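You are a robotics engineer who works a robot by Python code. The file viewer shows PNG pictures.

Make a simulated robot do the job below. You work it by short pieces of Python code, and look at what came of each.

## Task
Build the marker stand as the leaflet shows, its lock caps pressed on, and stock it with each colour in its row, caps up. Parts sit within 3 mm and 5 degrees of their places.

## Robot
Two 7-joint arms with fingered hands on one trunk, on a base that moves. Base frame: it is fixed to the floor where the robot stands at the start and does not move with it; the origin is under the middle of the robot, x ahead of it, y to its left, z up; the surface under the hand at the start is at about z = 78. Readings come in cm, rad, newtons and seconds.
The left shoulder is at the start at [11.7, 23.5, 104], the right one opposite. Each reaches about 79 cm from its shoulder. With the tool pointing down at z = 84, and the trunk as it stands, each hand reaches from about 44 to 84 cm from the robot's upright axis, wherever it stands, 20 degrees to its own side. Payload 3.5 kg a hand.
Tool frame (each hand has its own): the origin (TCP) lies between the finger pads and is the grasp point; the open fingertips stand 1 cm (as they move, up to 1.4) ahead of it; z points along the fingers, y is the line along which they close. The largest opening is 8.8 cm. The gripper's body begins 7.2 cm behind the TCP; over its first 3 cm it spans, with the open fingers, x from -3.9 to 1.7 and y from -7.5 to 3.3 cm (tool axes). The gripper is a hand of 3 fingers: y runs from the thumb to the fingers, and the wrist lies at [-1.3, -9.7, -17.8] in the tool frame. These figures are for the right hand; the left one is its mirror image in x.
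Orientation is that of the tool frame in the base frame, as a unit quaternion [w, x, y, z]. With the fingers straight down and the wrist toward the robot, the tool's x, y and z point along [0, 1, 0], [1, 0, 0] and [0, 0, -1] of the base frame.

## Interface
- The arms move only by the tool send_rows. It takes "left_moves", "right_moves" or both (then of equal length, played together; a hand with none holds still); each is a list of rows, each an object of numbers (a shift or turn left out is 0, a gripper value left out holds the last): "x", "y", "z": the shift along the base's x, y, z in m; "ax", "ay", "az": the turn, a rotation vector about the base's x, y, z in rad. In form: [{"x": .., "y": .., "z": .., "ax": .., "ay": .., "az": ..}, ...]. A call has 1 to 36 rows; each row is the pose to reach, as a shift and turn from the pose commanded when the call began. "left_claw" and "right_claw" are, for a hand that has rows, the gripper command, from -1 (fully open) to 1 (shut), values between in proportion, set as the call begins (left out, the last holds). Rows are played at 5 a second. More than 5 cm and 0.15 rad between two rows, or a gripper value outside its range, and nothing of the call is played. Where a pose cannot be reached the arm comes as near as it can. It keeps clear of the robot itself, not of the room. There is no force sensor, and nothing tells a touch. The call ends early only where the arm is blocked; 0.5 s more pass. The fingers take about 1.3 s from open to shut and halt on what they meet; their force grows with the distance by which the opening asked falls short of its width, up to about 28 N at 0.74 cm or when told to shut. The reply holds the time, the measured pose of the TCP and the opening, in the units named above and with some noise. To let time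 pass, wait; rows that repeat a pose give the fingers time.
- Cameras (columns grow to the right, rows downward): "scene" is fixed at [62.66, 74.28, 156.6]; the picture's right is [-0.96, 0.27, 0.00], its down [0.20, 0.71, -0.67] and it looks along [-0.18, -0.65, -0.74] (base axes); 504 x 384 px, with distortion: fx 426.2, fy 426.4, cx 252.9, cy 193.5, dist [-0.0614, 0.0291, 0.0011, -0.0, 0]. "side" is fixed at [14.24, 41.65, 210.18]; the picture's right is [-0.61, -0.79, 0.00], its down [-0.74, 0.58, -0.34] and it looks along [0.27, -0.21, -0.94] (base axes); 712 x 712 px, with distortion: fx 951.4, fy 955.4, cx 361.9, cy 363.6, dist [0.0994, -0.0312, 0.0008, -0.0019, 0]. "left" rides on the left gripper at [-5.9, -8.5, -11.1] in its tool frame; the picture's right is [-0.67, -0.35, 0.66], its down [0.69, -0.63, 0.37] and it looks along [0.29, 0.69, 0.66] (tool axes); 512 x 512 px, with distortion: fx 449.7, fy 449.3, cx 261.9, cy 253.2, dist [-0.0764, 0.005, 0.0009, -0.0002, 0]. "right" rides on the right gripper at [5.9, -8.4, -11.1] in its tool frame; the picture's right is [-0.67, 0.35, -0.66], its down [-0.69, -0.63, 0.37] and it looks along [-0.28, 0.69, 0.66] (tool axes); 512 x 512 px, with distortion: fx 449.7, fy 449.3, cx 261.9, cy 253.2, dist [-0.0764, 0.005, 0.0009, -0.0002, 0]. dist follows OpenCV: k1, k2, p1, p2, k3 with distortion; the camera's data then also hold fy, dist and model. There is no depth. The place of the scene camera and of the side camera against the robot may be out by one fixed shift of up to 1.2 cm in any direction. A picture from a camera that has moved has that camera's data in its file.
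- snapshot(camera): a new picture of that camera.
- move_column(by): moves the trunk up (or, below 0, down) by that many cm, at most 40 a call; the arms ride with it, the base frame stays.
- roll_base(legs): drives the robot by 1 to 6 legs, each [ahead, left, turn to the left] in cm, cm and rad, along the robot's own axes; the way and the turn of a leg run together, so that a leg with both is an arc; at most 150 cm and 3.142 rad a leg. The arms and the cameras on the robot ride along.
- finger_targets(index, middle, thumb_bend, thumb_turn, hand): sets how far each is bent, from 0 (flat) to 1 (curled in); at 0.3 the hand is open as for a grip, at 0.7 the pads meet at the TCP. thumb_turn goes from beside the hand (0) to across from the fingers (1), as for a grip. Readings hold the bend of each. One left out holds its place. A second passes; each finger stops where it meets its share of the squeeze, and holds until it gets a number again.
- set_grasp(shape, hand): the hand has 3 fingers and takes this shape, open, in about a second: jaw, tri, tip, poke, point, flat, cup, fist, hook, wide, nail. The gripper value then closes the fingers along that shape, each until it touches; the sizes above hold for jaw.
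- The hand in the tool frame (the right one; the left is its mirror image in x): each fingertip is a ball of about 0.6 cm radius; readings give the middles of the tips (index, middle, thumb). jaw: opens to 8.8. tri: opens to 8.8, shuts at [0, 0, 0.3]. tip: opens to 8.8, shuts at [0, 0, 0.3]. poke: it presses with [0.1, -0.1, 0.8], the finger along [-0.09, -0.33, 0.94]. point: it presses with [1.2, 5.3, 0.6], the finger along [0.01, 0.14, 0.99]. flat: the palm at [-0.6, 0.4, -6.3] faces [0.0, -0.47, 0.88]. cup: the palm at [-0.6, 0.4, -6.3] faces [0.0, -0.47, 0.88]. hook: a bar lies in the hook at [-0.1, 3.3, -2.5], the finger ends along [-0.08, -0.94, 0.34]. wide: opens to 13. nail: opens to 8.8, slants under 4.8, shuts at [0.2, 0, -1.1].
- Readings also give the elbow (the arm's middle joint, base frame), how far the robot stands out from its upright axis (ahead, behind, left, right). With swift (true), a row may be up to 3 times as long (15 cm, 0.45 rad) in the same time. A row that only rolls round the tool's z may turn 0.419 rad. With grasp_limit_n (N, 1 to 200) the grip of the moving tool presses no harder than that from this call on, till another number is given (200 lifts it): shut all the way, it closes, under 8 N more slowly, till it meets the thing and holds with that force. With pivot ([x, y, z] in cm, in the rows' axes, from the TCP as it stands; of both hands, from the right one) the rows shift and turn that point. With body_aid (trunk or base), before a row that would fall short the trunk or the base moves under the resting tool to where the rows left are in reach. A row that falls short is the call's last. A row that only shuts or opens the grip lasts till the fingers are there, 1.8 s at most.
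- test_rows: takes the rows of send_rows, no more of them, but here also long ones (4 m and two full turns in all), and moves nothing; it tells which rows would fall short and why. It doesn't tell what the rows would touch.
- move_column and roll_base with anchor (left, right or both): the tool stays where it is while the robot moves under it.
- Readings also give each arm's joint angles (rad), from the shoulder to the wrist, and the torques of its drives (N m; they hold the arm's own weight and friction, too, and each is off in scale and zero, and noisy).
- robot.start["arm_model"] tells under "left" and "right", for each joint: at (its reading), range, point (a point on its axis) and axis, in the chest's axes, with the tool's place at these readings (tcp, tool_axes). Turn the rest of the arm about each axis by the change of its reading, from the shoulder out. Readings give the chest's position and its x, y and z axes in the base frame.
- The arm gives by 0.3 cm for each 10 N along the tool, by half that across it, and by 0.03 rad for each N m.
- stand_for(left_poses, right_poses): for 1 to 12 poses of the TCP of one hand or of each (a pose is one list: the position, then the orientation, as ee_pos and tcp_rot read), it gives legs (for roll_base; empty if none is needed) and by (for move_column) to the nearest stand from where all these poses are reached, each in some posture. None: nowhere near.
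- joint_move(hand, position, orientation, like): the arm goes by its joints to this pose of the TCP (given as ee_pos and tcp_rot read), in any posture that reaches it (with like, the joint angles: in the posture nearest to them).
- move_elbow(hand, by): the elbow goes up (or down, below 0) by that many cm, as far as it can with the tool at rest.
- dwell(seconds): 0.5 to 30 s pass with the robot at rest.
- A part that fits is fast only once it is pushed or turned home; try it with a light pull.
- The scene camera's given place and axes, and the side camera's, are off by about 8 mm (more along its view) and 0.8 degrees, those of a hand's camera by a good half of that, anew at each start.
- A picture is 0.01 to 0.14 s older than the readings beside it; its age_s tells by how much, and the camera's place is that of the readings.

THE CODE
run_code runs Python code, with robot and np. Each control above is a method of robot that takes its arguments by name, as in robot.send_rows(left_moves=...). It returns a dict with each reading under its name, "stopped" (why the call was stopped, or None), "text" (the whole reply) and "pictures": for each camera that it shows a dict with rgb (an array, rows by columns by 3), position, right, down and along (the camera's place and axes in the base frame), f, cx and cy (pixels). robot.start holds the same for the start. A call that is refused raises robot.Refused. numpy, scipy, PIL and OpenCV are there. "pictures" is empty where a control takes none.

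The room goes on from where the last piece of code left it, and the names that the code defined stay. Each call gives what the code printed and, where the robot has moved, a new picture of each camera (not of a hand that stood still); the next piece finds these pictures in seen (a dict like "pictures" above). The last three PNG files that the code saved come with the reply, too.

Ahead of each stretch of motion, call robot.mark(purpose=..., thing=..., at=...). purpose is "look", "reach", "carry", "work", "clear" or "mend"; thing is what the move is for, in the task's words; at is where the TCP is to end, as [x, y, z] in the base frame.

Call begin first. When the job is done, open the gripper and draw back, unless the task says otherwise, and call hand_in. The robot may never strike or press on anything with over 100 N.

Request:
begin()

```text
The code runs in /workdir/runs/start0.
time: 0.0
left_ee_pos: [48.13, 32.69, 109.39]
left_tcp_rot: [0.0, 0.707, 0.707, -0.001]
left_grip_width: 8.79
left_shape: jaw
left_bend: [0.3, 0.3, 0.3, 0.97]
left_fingertips: [[-0.5, 4.95, 0.28], [0.89, 5.05, 0.25], [-0.05, -4.99, 0.08]]
left_joint angles: [1.48, 1.716, -0.45, 1.993, 2.283, -1.972, 1.395]
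left_joint torques: [7.04, 4.47, 3.95, -2.54, -0.21, 0.07, 0.06]
left_elbow: [20.72, 51.39, 112.7]
right_ee_pos: [47.49, -3.04, 110.53]
right_tcp_rot: [0.0, 0.708, 0.706, 0.0]
right_grip_width: 8.74
right_shape: jaw
right_bend: [0.3, 0.3, 0.3, 0.97]
right_fingertips: [[0.48, 4.91, 0.24], [-0.86, 4.93, 0.33], [-0.04, -5.0, 0.14]]
right_joint angles: [2.765, 0.965, -1.749, 1.885, -1.799, 1.574, -2.176]
right_joint torques: [9.23, 1.95, 4.07, -4.38, -0.27, -0.2, 0.09]
right_elbow: [28.05, -31.52, 129.51]
trunk travel left (down, up): [-12.5, 33.0]
robot x, y, heading: [0.09, -0.14, -0.006]
stands out: [54.6, 23.8, 57.9, 37.7]
chest position: [5.84, 0.17, 103.96]
chest axes: [[0.9585, -0.0003, -0.2849], [0.0, 1.0, -0.0011], [0.2849, 0.0011, 0.9585]]
at 0 s; pictures: scene, right, left, side
```

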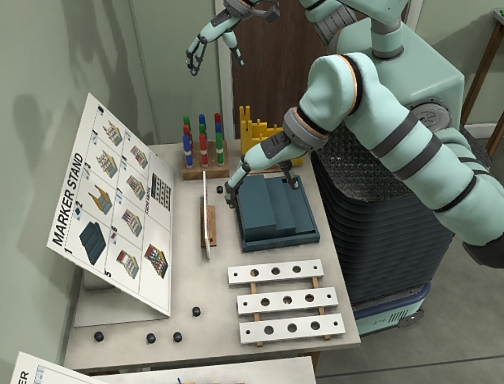

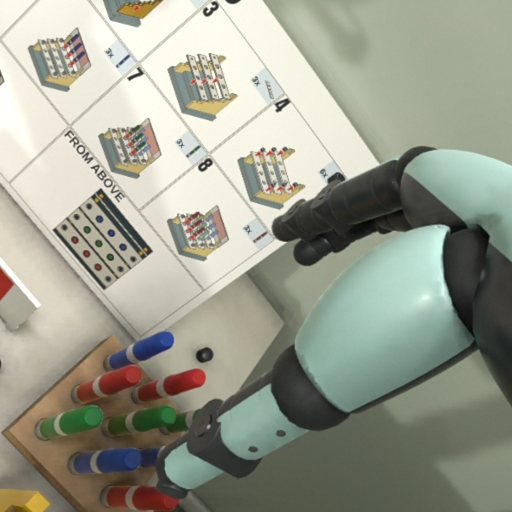

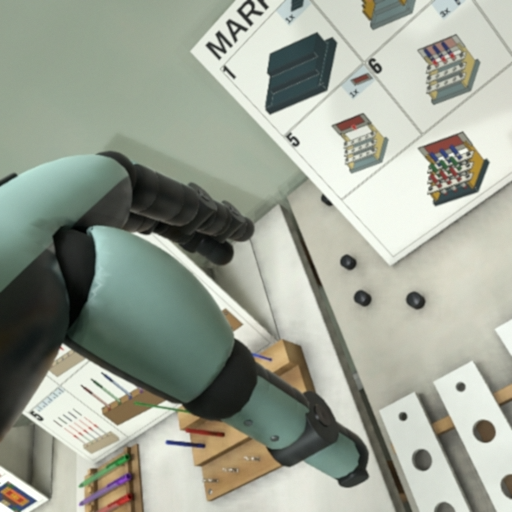

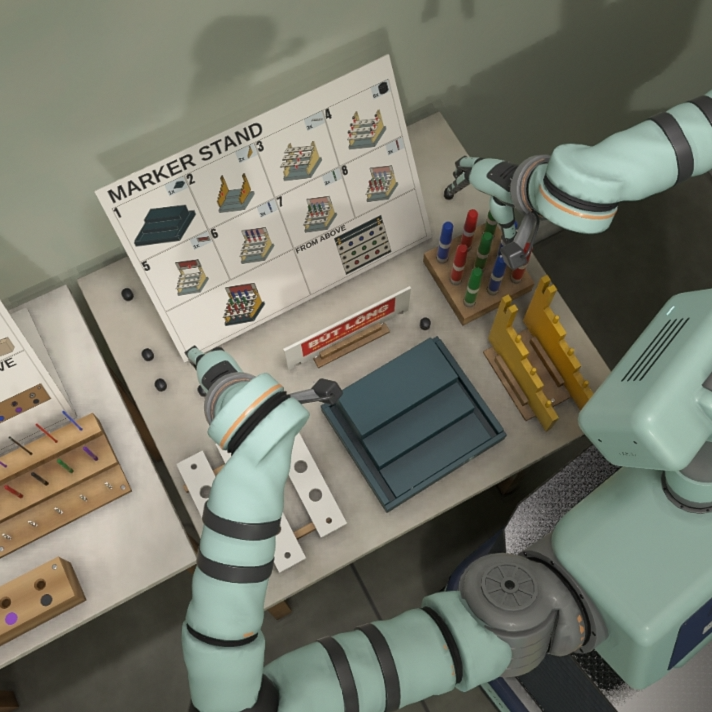

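```python
import numpy as np, cv2, os, pickle
from PIL import Image
print(os.getcwd())
S=robot.start
print(S.keys())
for k,v in S['pictures'].items():
    print(k,{a:(b if a!='rgb' else b.shape) for a,b in v.items()})
print(S['arm_model'])
def crop(p,x0,y0,x1,y1,s,name):
    im=Image.fromarray(p['rgb'] if isinstance(p,dict) else p).crop((x0,y0,x1,y1)).resize((int((x1-x0)*s),int((y1-y0)*s)),Image.BICUBIC)
    im.save(name)
P=S['pictures']
crop(P['side'],90,40,440,370,4,'a.png')
crop(P['right'],0,0,350,340,4,'b.png')
crop(P['left'],190,0,512,270,4,'c.png')
```

```text
/workdir/runs/start0
dict_keys(['stopped', 'text', 'time', 'left_ee_pos', 'left_tcp_rot', 'left_grip_width', 'left_shape', 'left_bend', 'left_fingertips', 'left_joint angles', 'left_joint torques', 'left_elbow', 'right_ee_pos', 'right_tcp_rot', 'right_grip_width', 'right_shape', 'right_bend', 'right_fingertips', 'right_joint angles', 'right_joint torques', 'right_elbow', 'trunk travel left (down, up)', 'robot x, y, heading', 'stands out', 'chest position', 'chest axes', 'pictures', 'arm_model'])
scene {'position': array([ 62.66,  74.28, 156.6 ]), 'right': array([-0.9637,  0.267 ,  0.    ]), 'down': array([ 0.198 ,  0.7148, -0.6707]), 'along': array([-0.1791, -0.6464, -0.7417]), 'f': 426.2, 'cx': 252.9, 'cy': 193.5, 'fy': 426.4, 'dist': array([-0.0614,  0.0291,  0.0011, -0.    ,  0.    ]), 'model': 'radial', 'age_s': 0.101, 'rgb': (384, 504, 3)}
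right {'position': array([ 39.1 ,   2.97, 121.71]), 'right': array([ 0.3484, -0.6709,  0.6546]), 'down': array([-0.6304, -0.6845, -0.3661]), 'along': array([ 0.6938, -0.2851, -0.6614]), 'f': 449.7, 'cx': 261.9, 'cy': 253.2, 'fy': 449.3, 'dist': array([-0.0764,  0.005 ,  0.0009, -0.0002,  0.    ]), 'model': 'radial', 'age_s': 0.081, 'rgb': (512, 512, 3)}
left {'position': array([ 39.84,  26.75, 120.34]), 'right': array([-0.3495, -0.6714, -0.6535]), 'down': array([-0.6293,  0.685 , -0.3671]), 'along': array([ 0.694 ,  0.2829, -0.662 ]), 'f': 449.7, 'cx': 261.9, 'cy': 253.2, 'fy': 449.3, 'dist': array([-0.0764,  0.005 ,  0.0009, -0.0002,  0.    ]), 'model': 'radial', 'age_s': 0.1, 'rgb': (512, 512, 3)}
side {'position': array([ 14.24,  41.65, 210.18]), 'right': array([-0.6136, -0.7896,  0.    ]), 'down': array([-0.7432,  0.5775, -0.3377]), 'along': array([ 0.2667, -0.2072, -0.9412]), 'f': 951.4, 'cx': 361.9, 'cy': 363.6, 'fy': 955.4, 'dist': array([ 0.0994, -0.0312,  0.0008, -0.0019,  0.    ]), 'model': 'radial', 'age_s': 0.103, 'rgb': (712, 712, 3)}
{'left': {'at': [1.47969, 1.71479, -0.45047, 1.99299, 2.28219, -1.97222, 1.39452], 'range': [[-1.15192, 2.96706], [-0.40143, 2.56563], [-2.56563, 2.56563], [0.03491, 2.51327], [-2.86234, 2.86234], [-2.86234, 2.86234], [-3.00197, 3.00197]], 'point': [[3.59, 17.19, 0.06], [5.56, 23.39, 1.8], [6.95, 31.95, 4.33], [11.64, 51.01, 12.55], [16.31, 46.91, 19.86], [24.08, 33.71, 31.83], [28.51, 33.72, 28.58]], 'axis': [[0.0014, -0.955, -0.2965], [0.0875, -0.2953, 0.9514], [-0.1533, -0.9477, -0.28], [0.848, 0.0193, -0.5296], [-0.3999, 0.679, -0.6157], [-0.9076, -0.1526, -0.3912], [-0.806, -0.0012, 0.5919]], 'slides': [False, False, False, False, False, False, False], 'tcp': [38.47, 32.47, 17.58], 'tool_axes': [[-0.0011, 1.0, 0.0005], [0.9578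, 0.0009, 0.2875], [0.2875, 0.0008, -0.9578]]}, 'right': {'at': [2.76547, 0.96587, -1.74882, 1.8853, -1.79961, 1.57429, -2.1759], 'range': [[-1.15192, 2.96706], [-0.40143, 2.56563], [-2.56563, 2.56563], [0.03491, 2.51327], [-2.86234, 2.86234], [-2.86234, 2.86234], [-3.00197, 3.00197]], 'point': [[3.6, -17.42, 0.02], [4.32, -23.02, 3.69], [6.9, -26.41, 11.66], [14.04, -31.75, 30.97], [17.72, -23.21, 33.32], [23.16, -4.55, 32.67], [27.59, -4.54, 29.41]], 'axis': [[-0.0008, -0.9557, 0.2945], [0.9314, -0.1079, -0.3476], [0.2857, -0.3749, 0.882], [-0.8768, 0.2692, 0.3985], [0.2794, 0.9596, -0.0334], [-0.018, 0.4963, -0.868], [0.8063, 0.0026, -0.5915]], 'slides': [False, False, False, False, False, False, False], 'tcp': [37.55, -3.22, 18.43], 'tool_axes': [[-0.0001, 1.0, 0.0043], [0.9577, -0.0011, 0.2879], [0.2879, 0.0041, -0.9576]]}}
at 0 s; pictures: a.png, b.png, c.png
```

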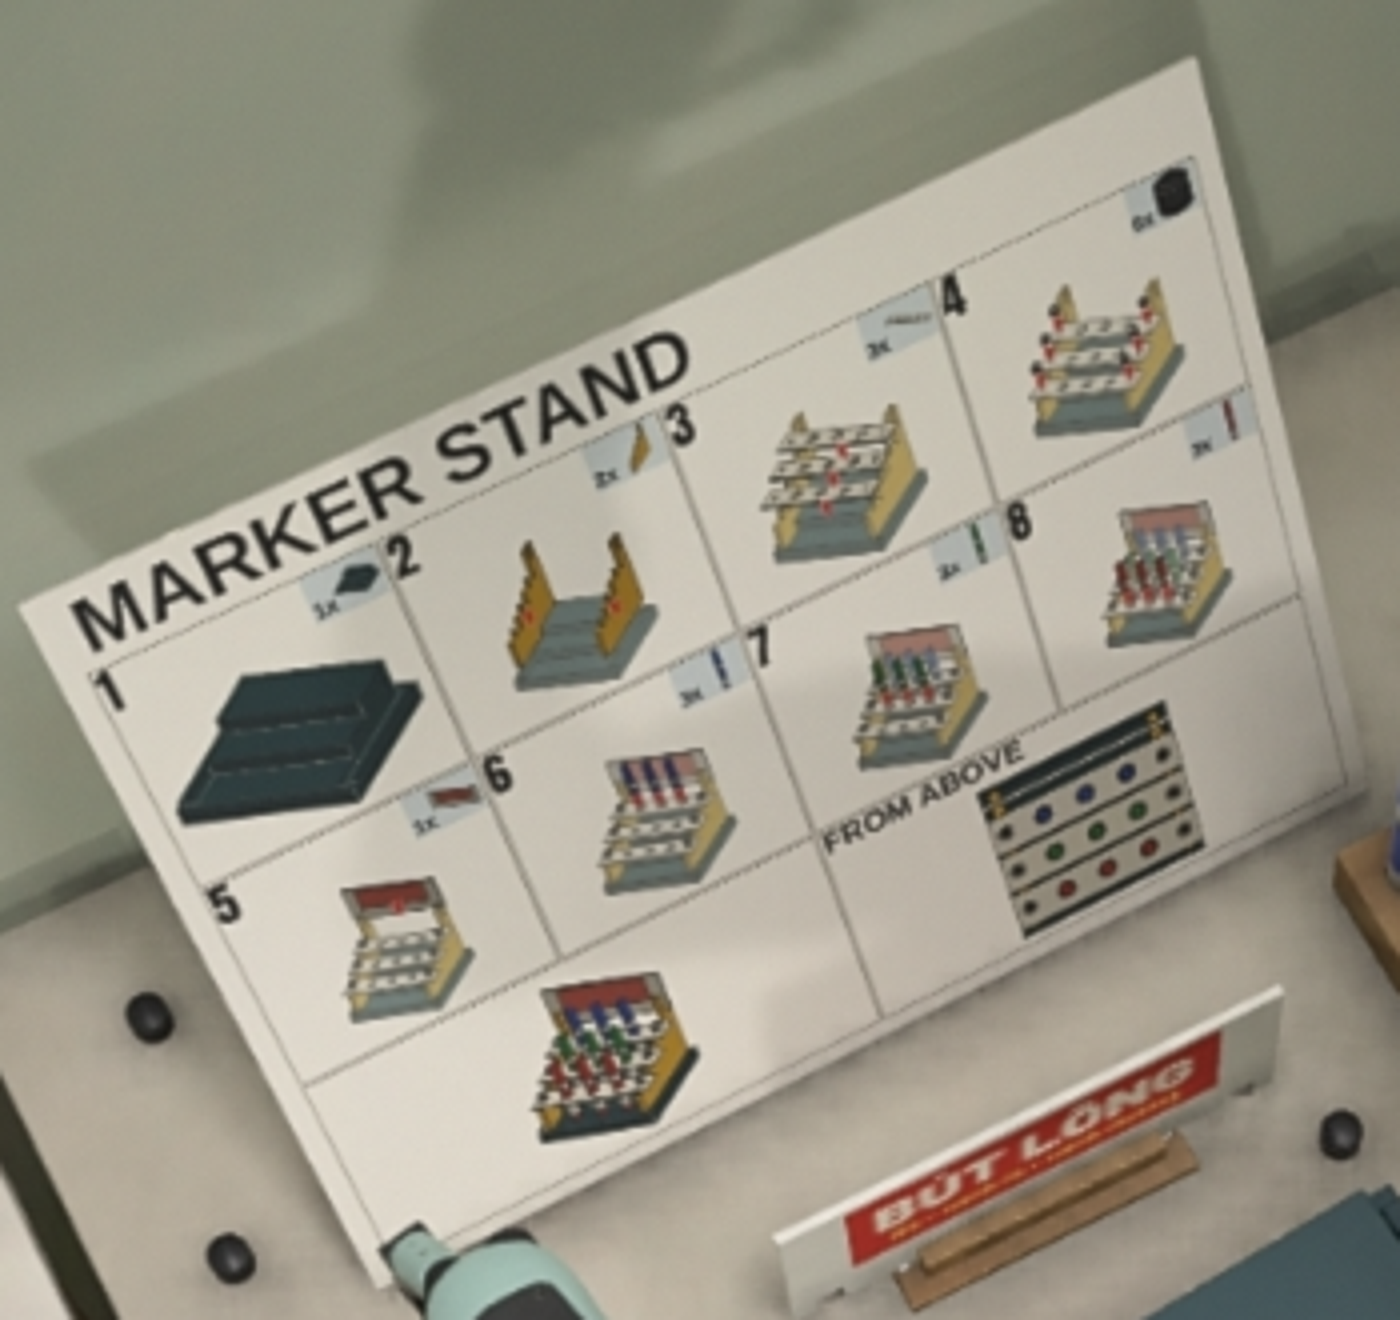

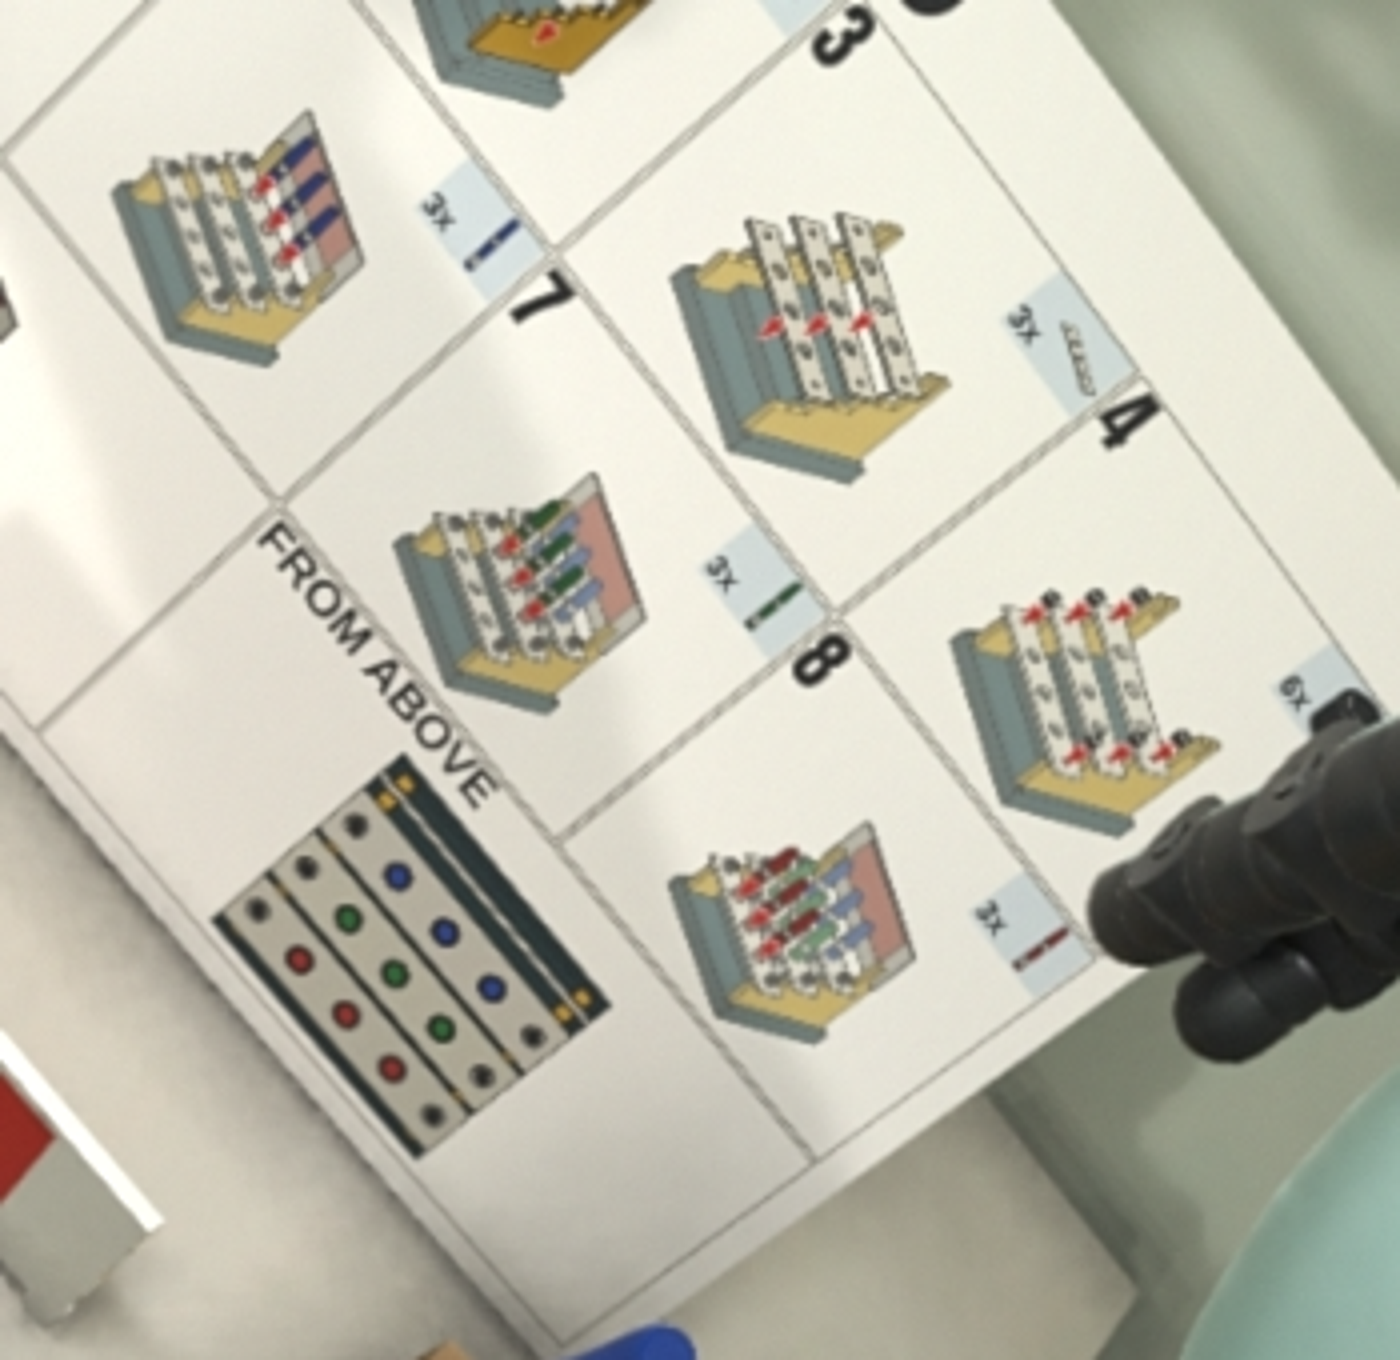

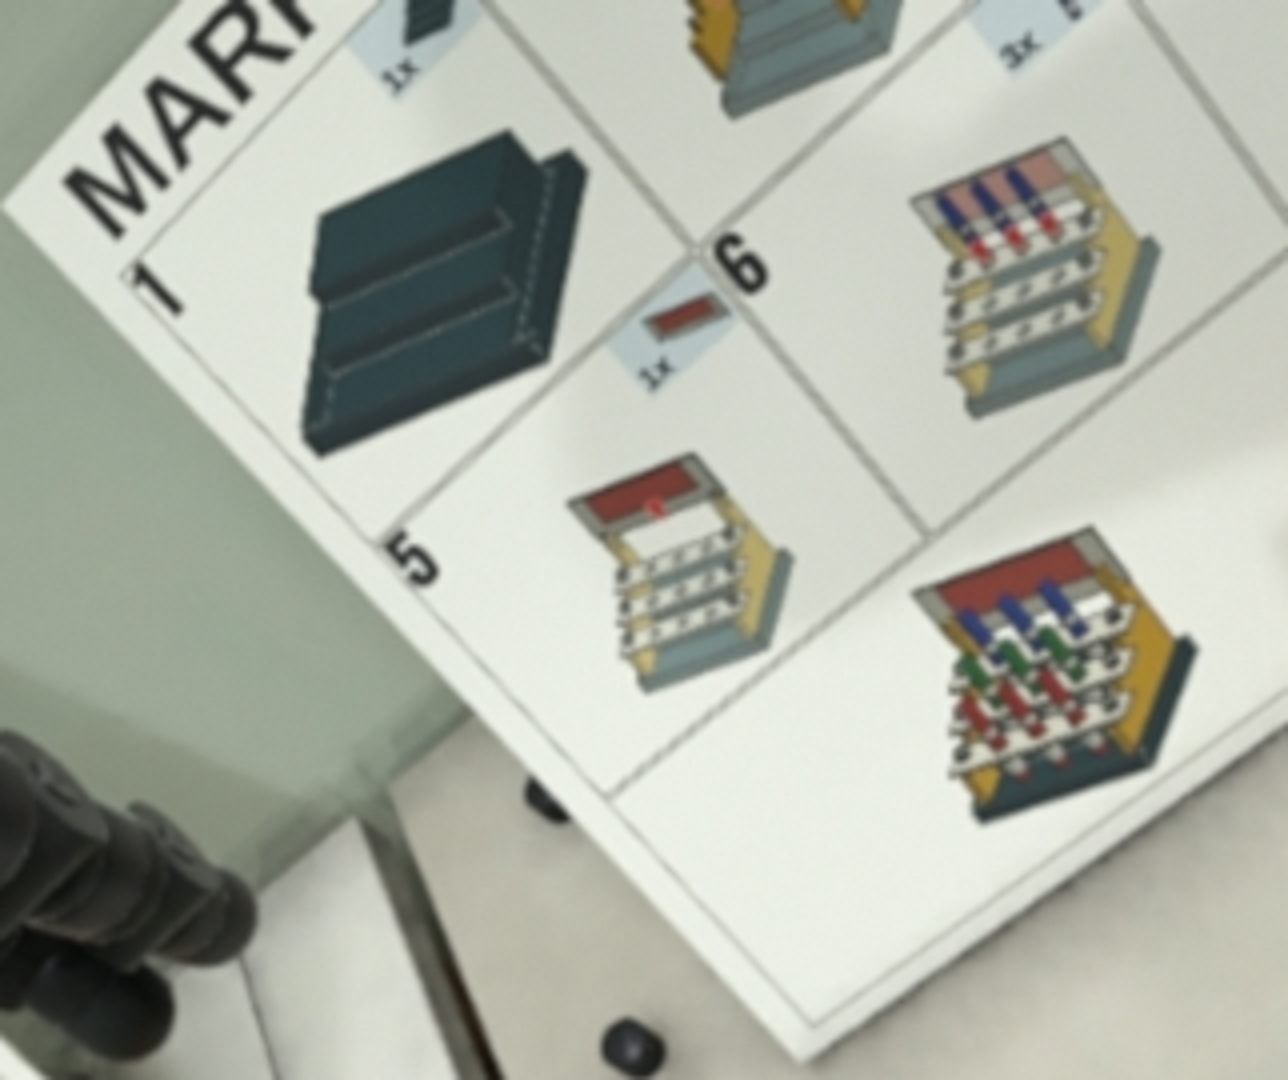

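```python
import time
crop(P['side'],300,170,620,530,4,'a.png')
crop(P['scene'],160,90,360,360,5,'b.png')
crop(P['scene'],50,200,360,384,4,'c.png')
```

```text
at 0 s; pictures: a.png, b.png, c.png
```

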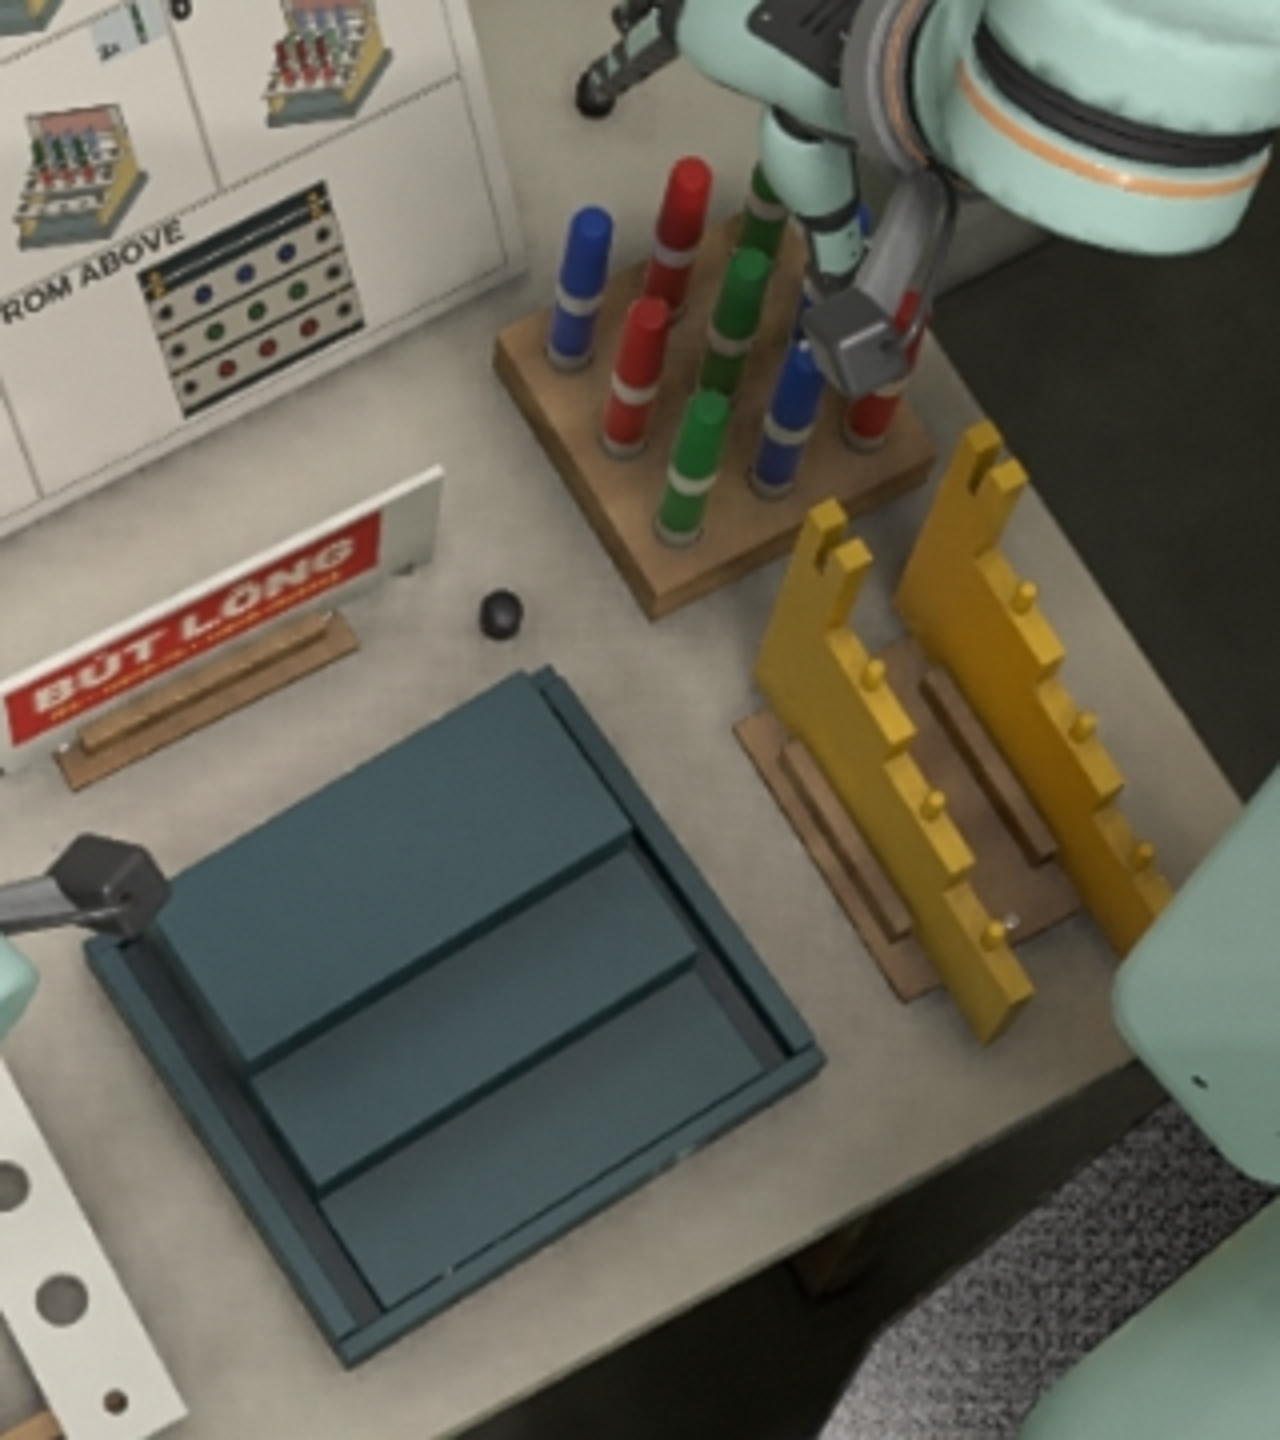

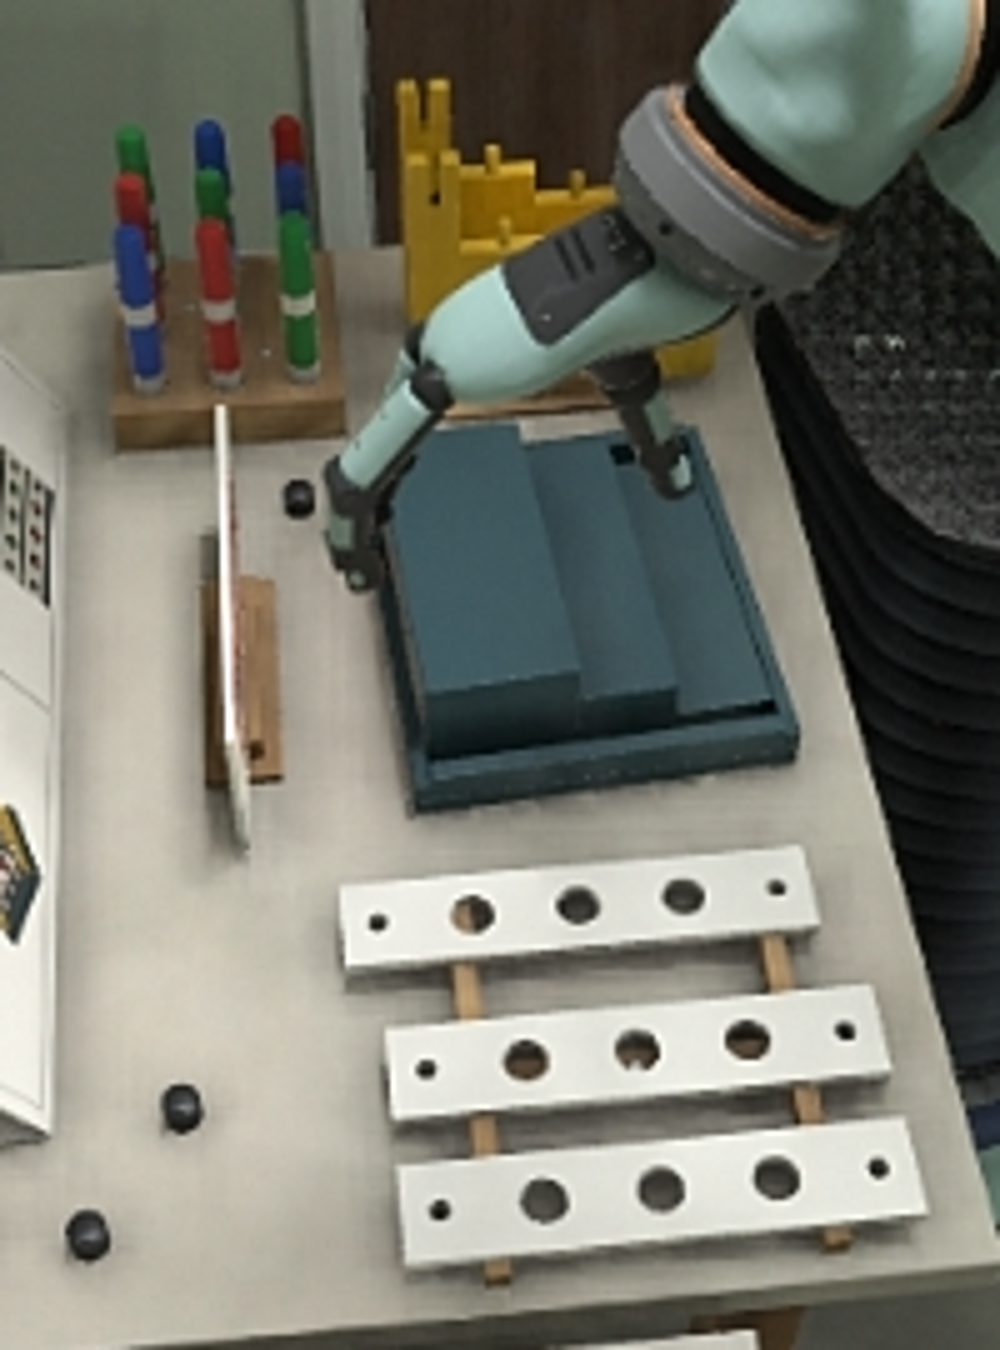

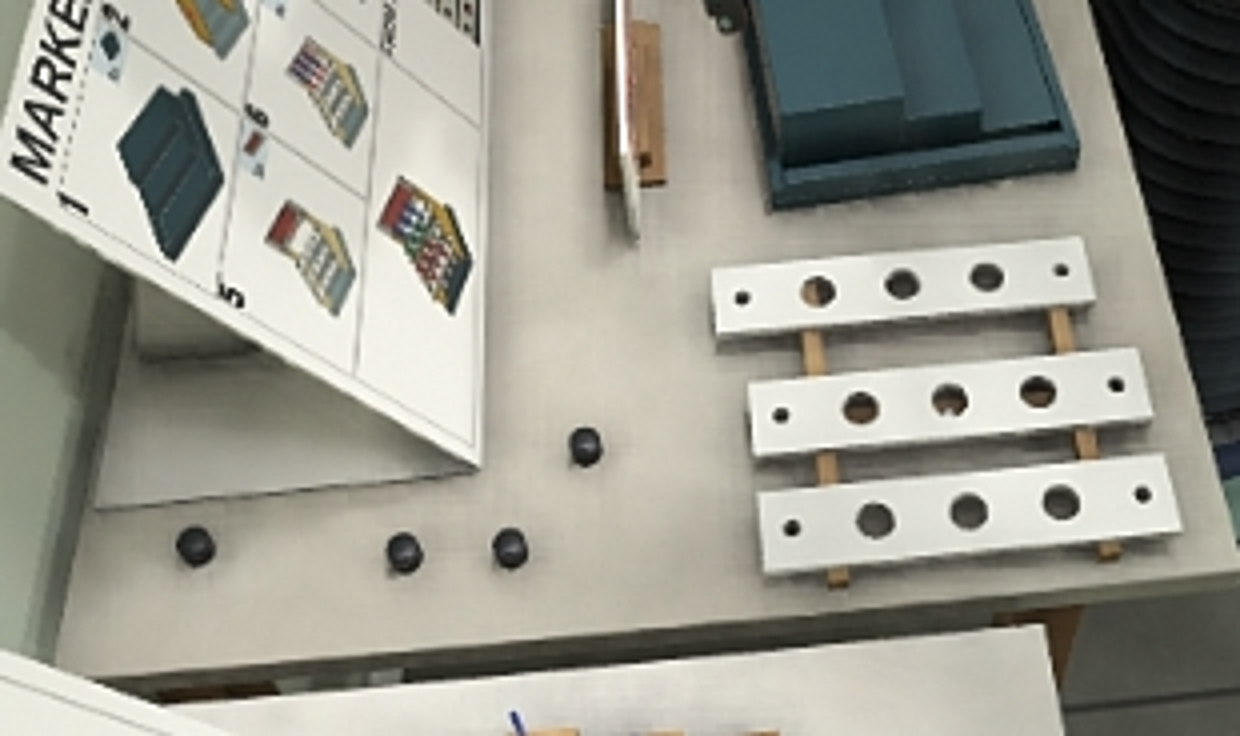

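```python
from scipy.spatial.transform import Rotation as Rot
from scipy.optimize import least_squares
from PIL import ImageDraw
np.set_printoptions(precision=3,suppress=True,linewidth=160)
def Kof(p): return np.array([[p['f'],0,p['cx']],[0,p['fy'],p['cy']],[0,0,1.]])
def Rof(p):
    R=np.array([p['right'],p['down'],p['along']],float)
    u,s,vt=np.linalg.svd(R); return u@vt
def proj(p,X):
    X=np.array(X,float); one=X.ndim==1; X=X.reshape(-1,3)
    c=(X-p['position'])@Rof(p).T
    x=c[:,0]/c[:,2]; y=c[:,1]/c[:,2]; k1,k2,p1,p2,k3=p['dist']; r2=x*x+y*y
    d=1+k1*r2+k2*r2*r2+k3*r2**3
    xd=x*d+2*p1*x*y+p2*(r2+2*x*x); yd=y*d+p1*(r2+2*y*y)+2*p2*x*y
    o=np.c_[p['f']*xd+p['cx'],p['fy']*yd+p['cy']]
    return o[0] if one else o
def ray(p,uv):
    n=cv2.undistortPoints(np.array(uv,float).reshape(-1,1,2),Kof(p),np.array(p['dist'],float)).reshape(-1,2)
    d=np.c_[n,np.ones(len(n))]@Rof(p); d/=np.linalg.norm(d,axis=1)[:,None]
    return d[0] if np.ndim(uv)==1 else d
def onz(p,uv,z):
    d=ray(p,uv); o=np.array(p['position'])
    return o+d*((z-o[2])/d[...,2])[...,None] if d.ndim>1 else o+d*(z-o[2])/d[2]
def tri(obs):
    A=np.zeros((3,3));b=np.zeros(3)
    for p,uv in obs:
        d=ray(p,uv);M=np.eye(3)-np.outer(d,d);A+=M;b+=M@p['position']
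    X=np.linalg.solve(A,b)
    return X,[np.round(proj(p,X)-uv,1) for p,uv in obs]
def avg(cam,n=6):
    ps=[]
    for i in range(n):
        r=robot.snapshot(camera=cam); ps.append(r['pictures'][cam])
    q=dict(ps[-1]); q['rgb']=np.clip(np.mean([p['rgb'].astype(float) for p in ps],0)+.5,0,255).astype(np.uint8)
    for k in ['position','right','down','along']: q[k]=np.mean([p[k] for p in ps],0)
    return q
def view(p,x0,y0,x1,y1,s,name,pts=None,lines=None,gamma=1.0,grid=10,gain=1.0):
    a=p['rgb'] if isinstance(p,dict) else p
    M=np.array([[s,0,-x0*s],[0,s,-y0*s]],float)
    b=cv2.warpAffine(a,M,(int((x1-x0)*s),int((y1-y0)*s)),flags=cv2.INTER_CUBIC)
    if gamma!=1 or gain!=1: b=(255*np.clip(gain*b/255.,0,1)**gamma).astype(np.uint8)
    im=Image.fromarray(b); d=ImageDraw.Draw(im)
    if grid:
        for u in range(int(np.ceil(x0/grid))*grid,int(x1),grid):
            d.line([((u-x0)*s,0),((u-x0)*s,8)],fill=(255,255,0)); d.text(((u-x0)*s+2,8),str(u),fill=(255,0,255))
        for v in range(int(np.ceil(y0/grid))*grid,int(y1),grid):
            d.line([(0,(v-y0)*s),(8,(v-y0)*s)],fill=(255,255,0)); d.text((10,(v-y0)*s-5),str(v),fill=(255,0,255))
    if lines is not None:
        for L in lines:
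            q=(proj(p,L)-[x0,y0])*s
            d.line([tuple(x) for x in q],fill=(255,0,255),width=1)
    if pts is not None:
        for X in pts:
            q=((proj(p,X) if len(X)==3 else np.array(X))-[x0,y0])*s
            d.line([(q[0]-5,q[1]),(q[0]+5,q[1])],fill=(0,255,0)); d.line([(q[0],q[1]-5),(q[0],q[1]+5)],fill=(0,255,0))
    if name: im.save(name)
    return im
A0={c:avg(c,8) for c in ['scene','side','left','right']}
r=robot.snapshot(camera='side'); print(r.keys()); print(r['time'])
for c in A0: print(c,A0[c]['position'],P[c]['position'])
view(A0['side'],310,320,520,520,6,'a.png',gamma=0.6)
view(A0['side'],470,260,610,440,7,'b.png',gamma=0.8)
view(A0['scene'],220,90,330,260,8,'c.png',gamma=0.7)
```

```text
dict_keys(['stopped', 'text', 'taken', 'pictures'])
Traceback (most recent call last):
  File "code3", line 59, in <module>
    r=robot.snapshot(camera='side'); print(r.keys()); print(r['time'])
                                                            ~^^^^^^^^
KeyError: 'time'
at 0 s; pictures: none, as the robot has not moved
```

```python
print(r['text'],r['taken'])
for c in A0: print(c,A0[c]['position'],P[c]['position'])
view(A0['side'],310,320,520,520,6,'a.png',gamma=0.6)
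view(A0['side'],470,260,610,440,7,'b.png',gamma=0.8)
view(A0['scene'],220,90,330,260,8,'c.png',gamma=0.7)
```

```text
taken 
scene [ 62.66  74.28 156.6 ] [ 62.66  74.28 156.6 ]
side [ 14.24  41.65 210.18] [ 14.24  41.65 210.18]
left [ 39.84  26.75 120.34] [ 39.84  26.75 120.34]
right [ 39.1    2.97 121.71] [ 39.1    2.97 121.71]
at 0 s; pictures: a.png, b.png, c.png
```

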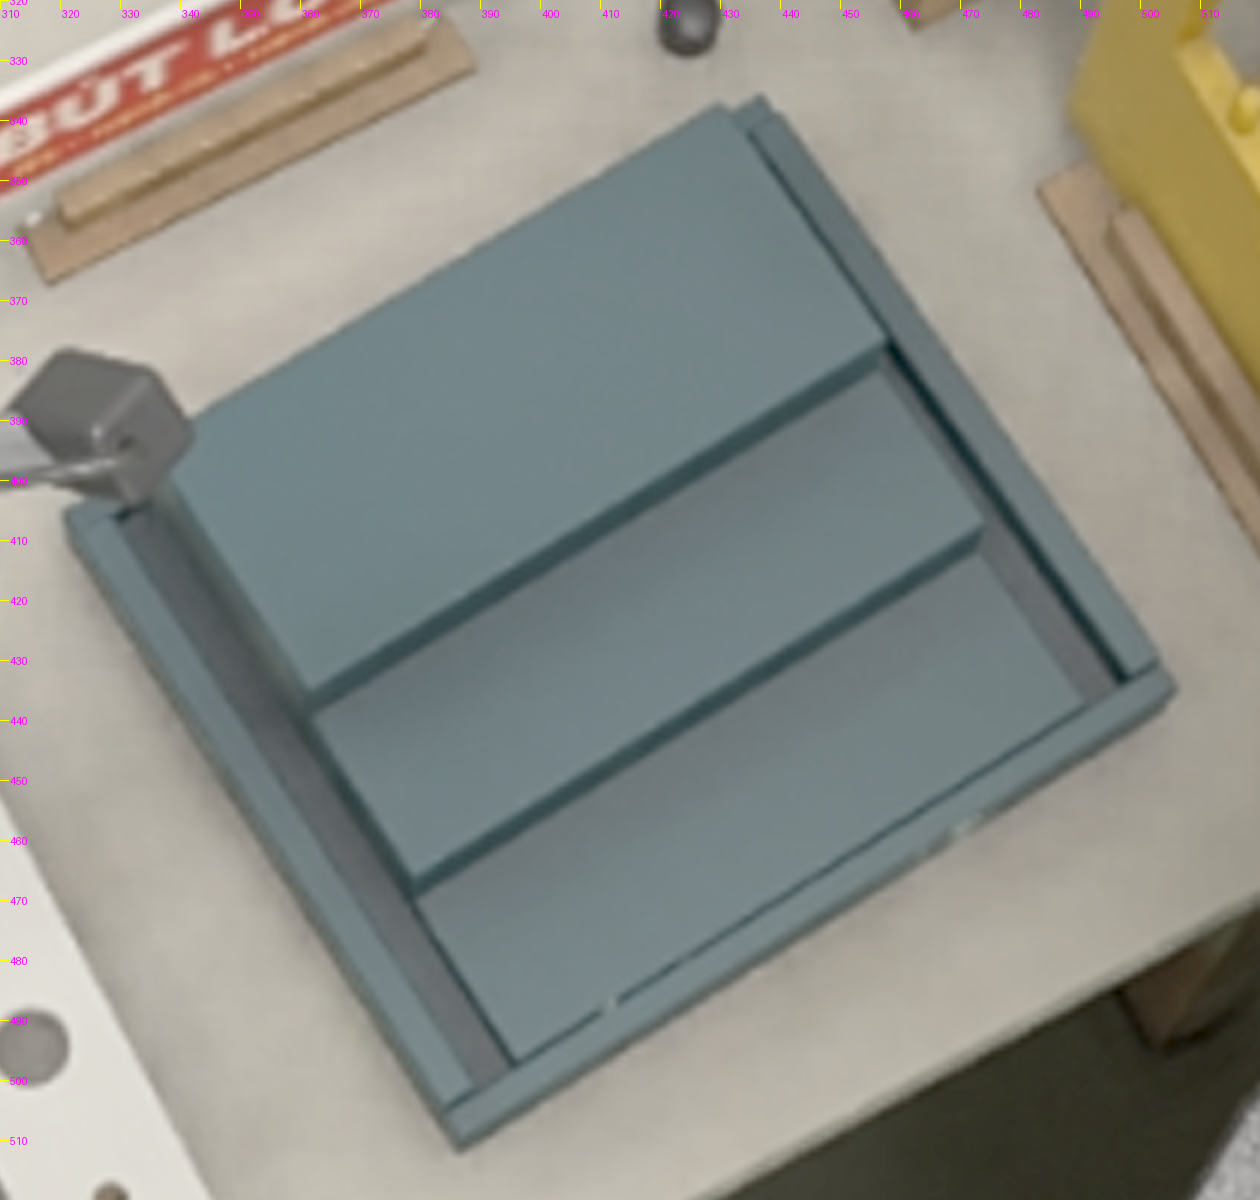

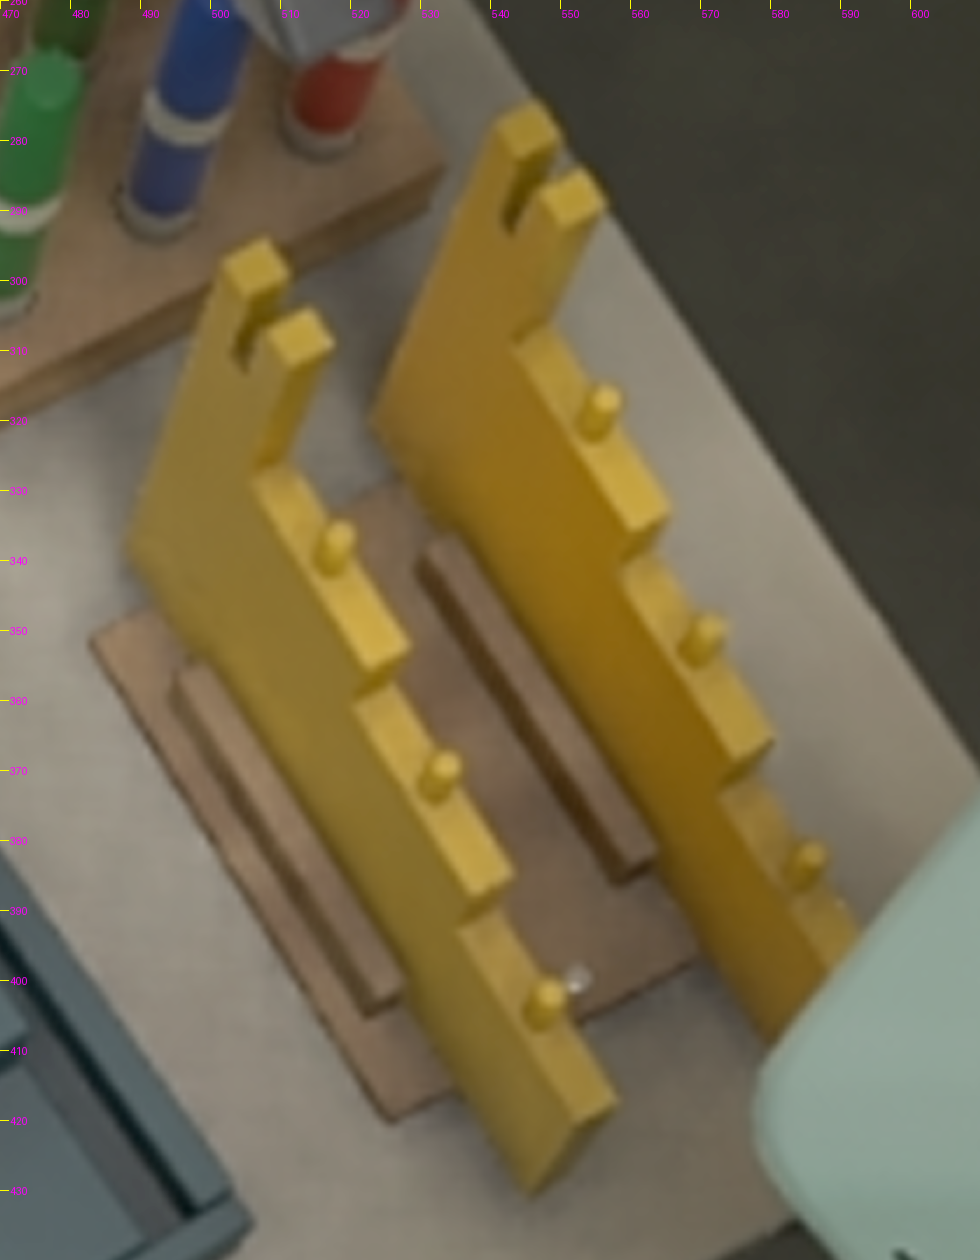

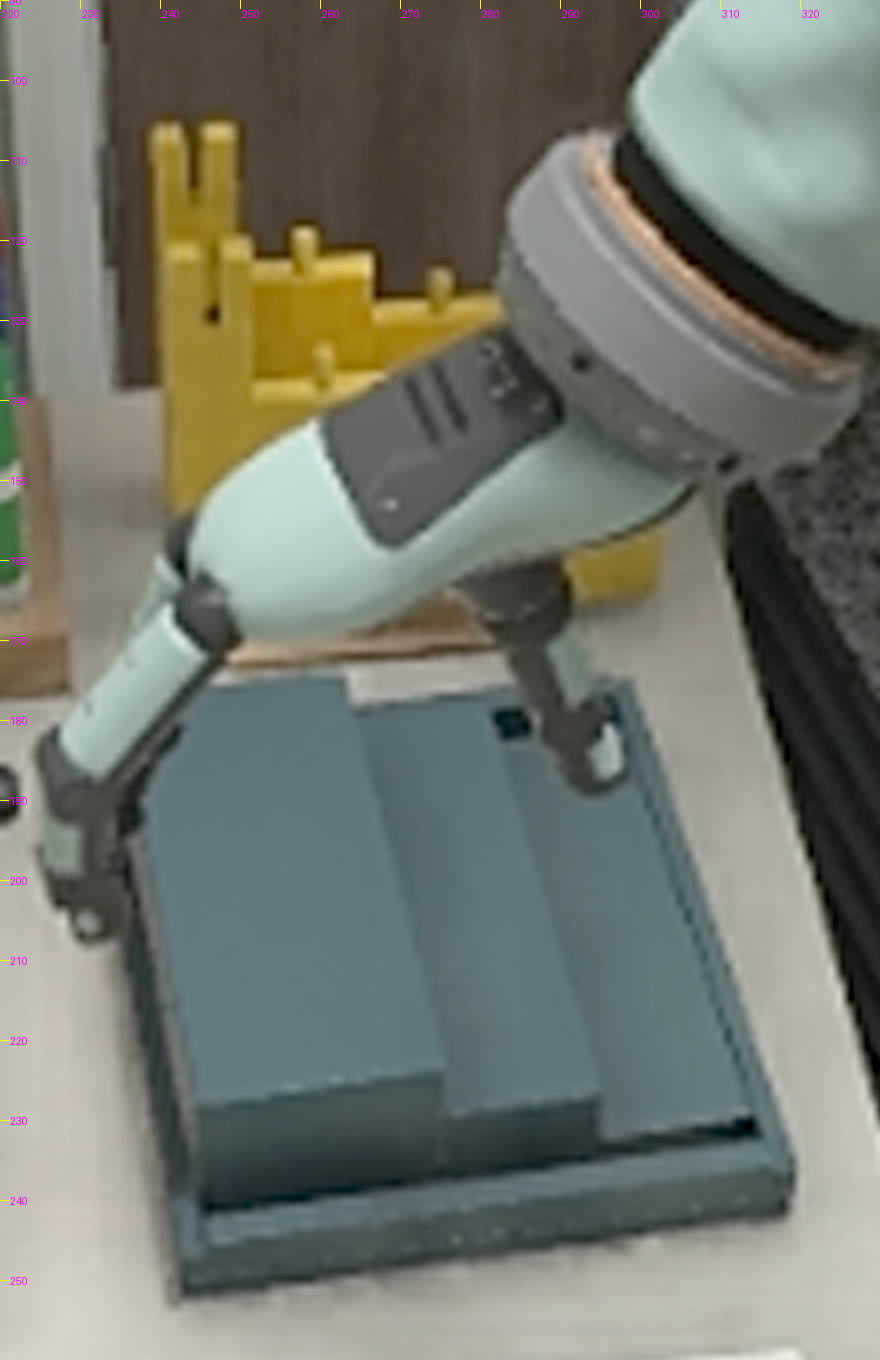

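```python
view(A0['side'],110,270,360,590,4.5,'a.png')
view(A0['left'],300,170,512,512,4,'b.png')
view(A0['right'],0,250,260,512,5,'c.png')
```

```text
at 0 s; pictures: a.png, b.png, c.png
```

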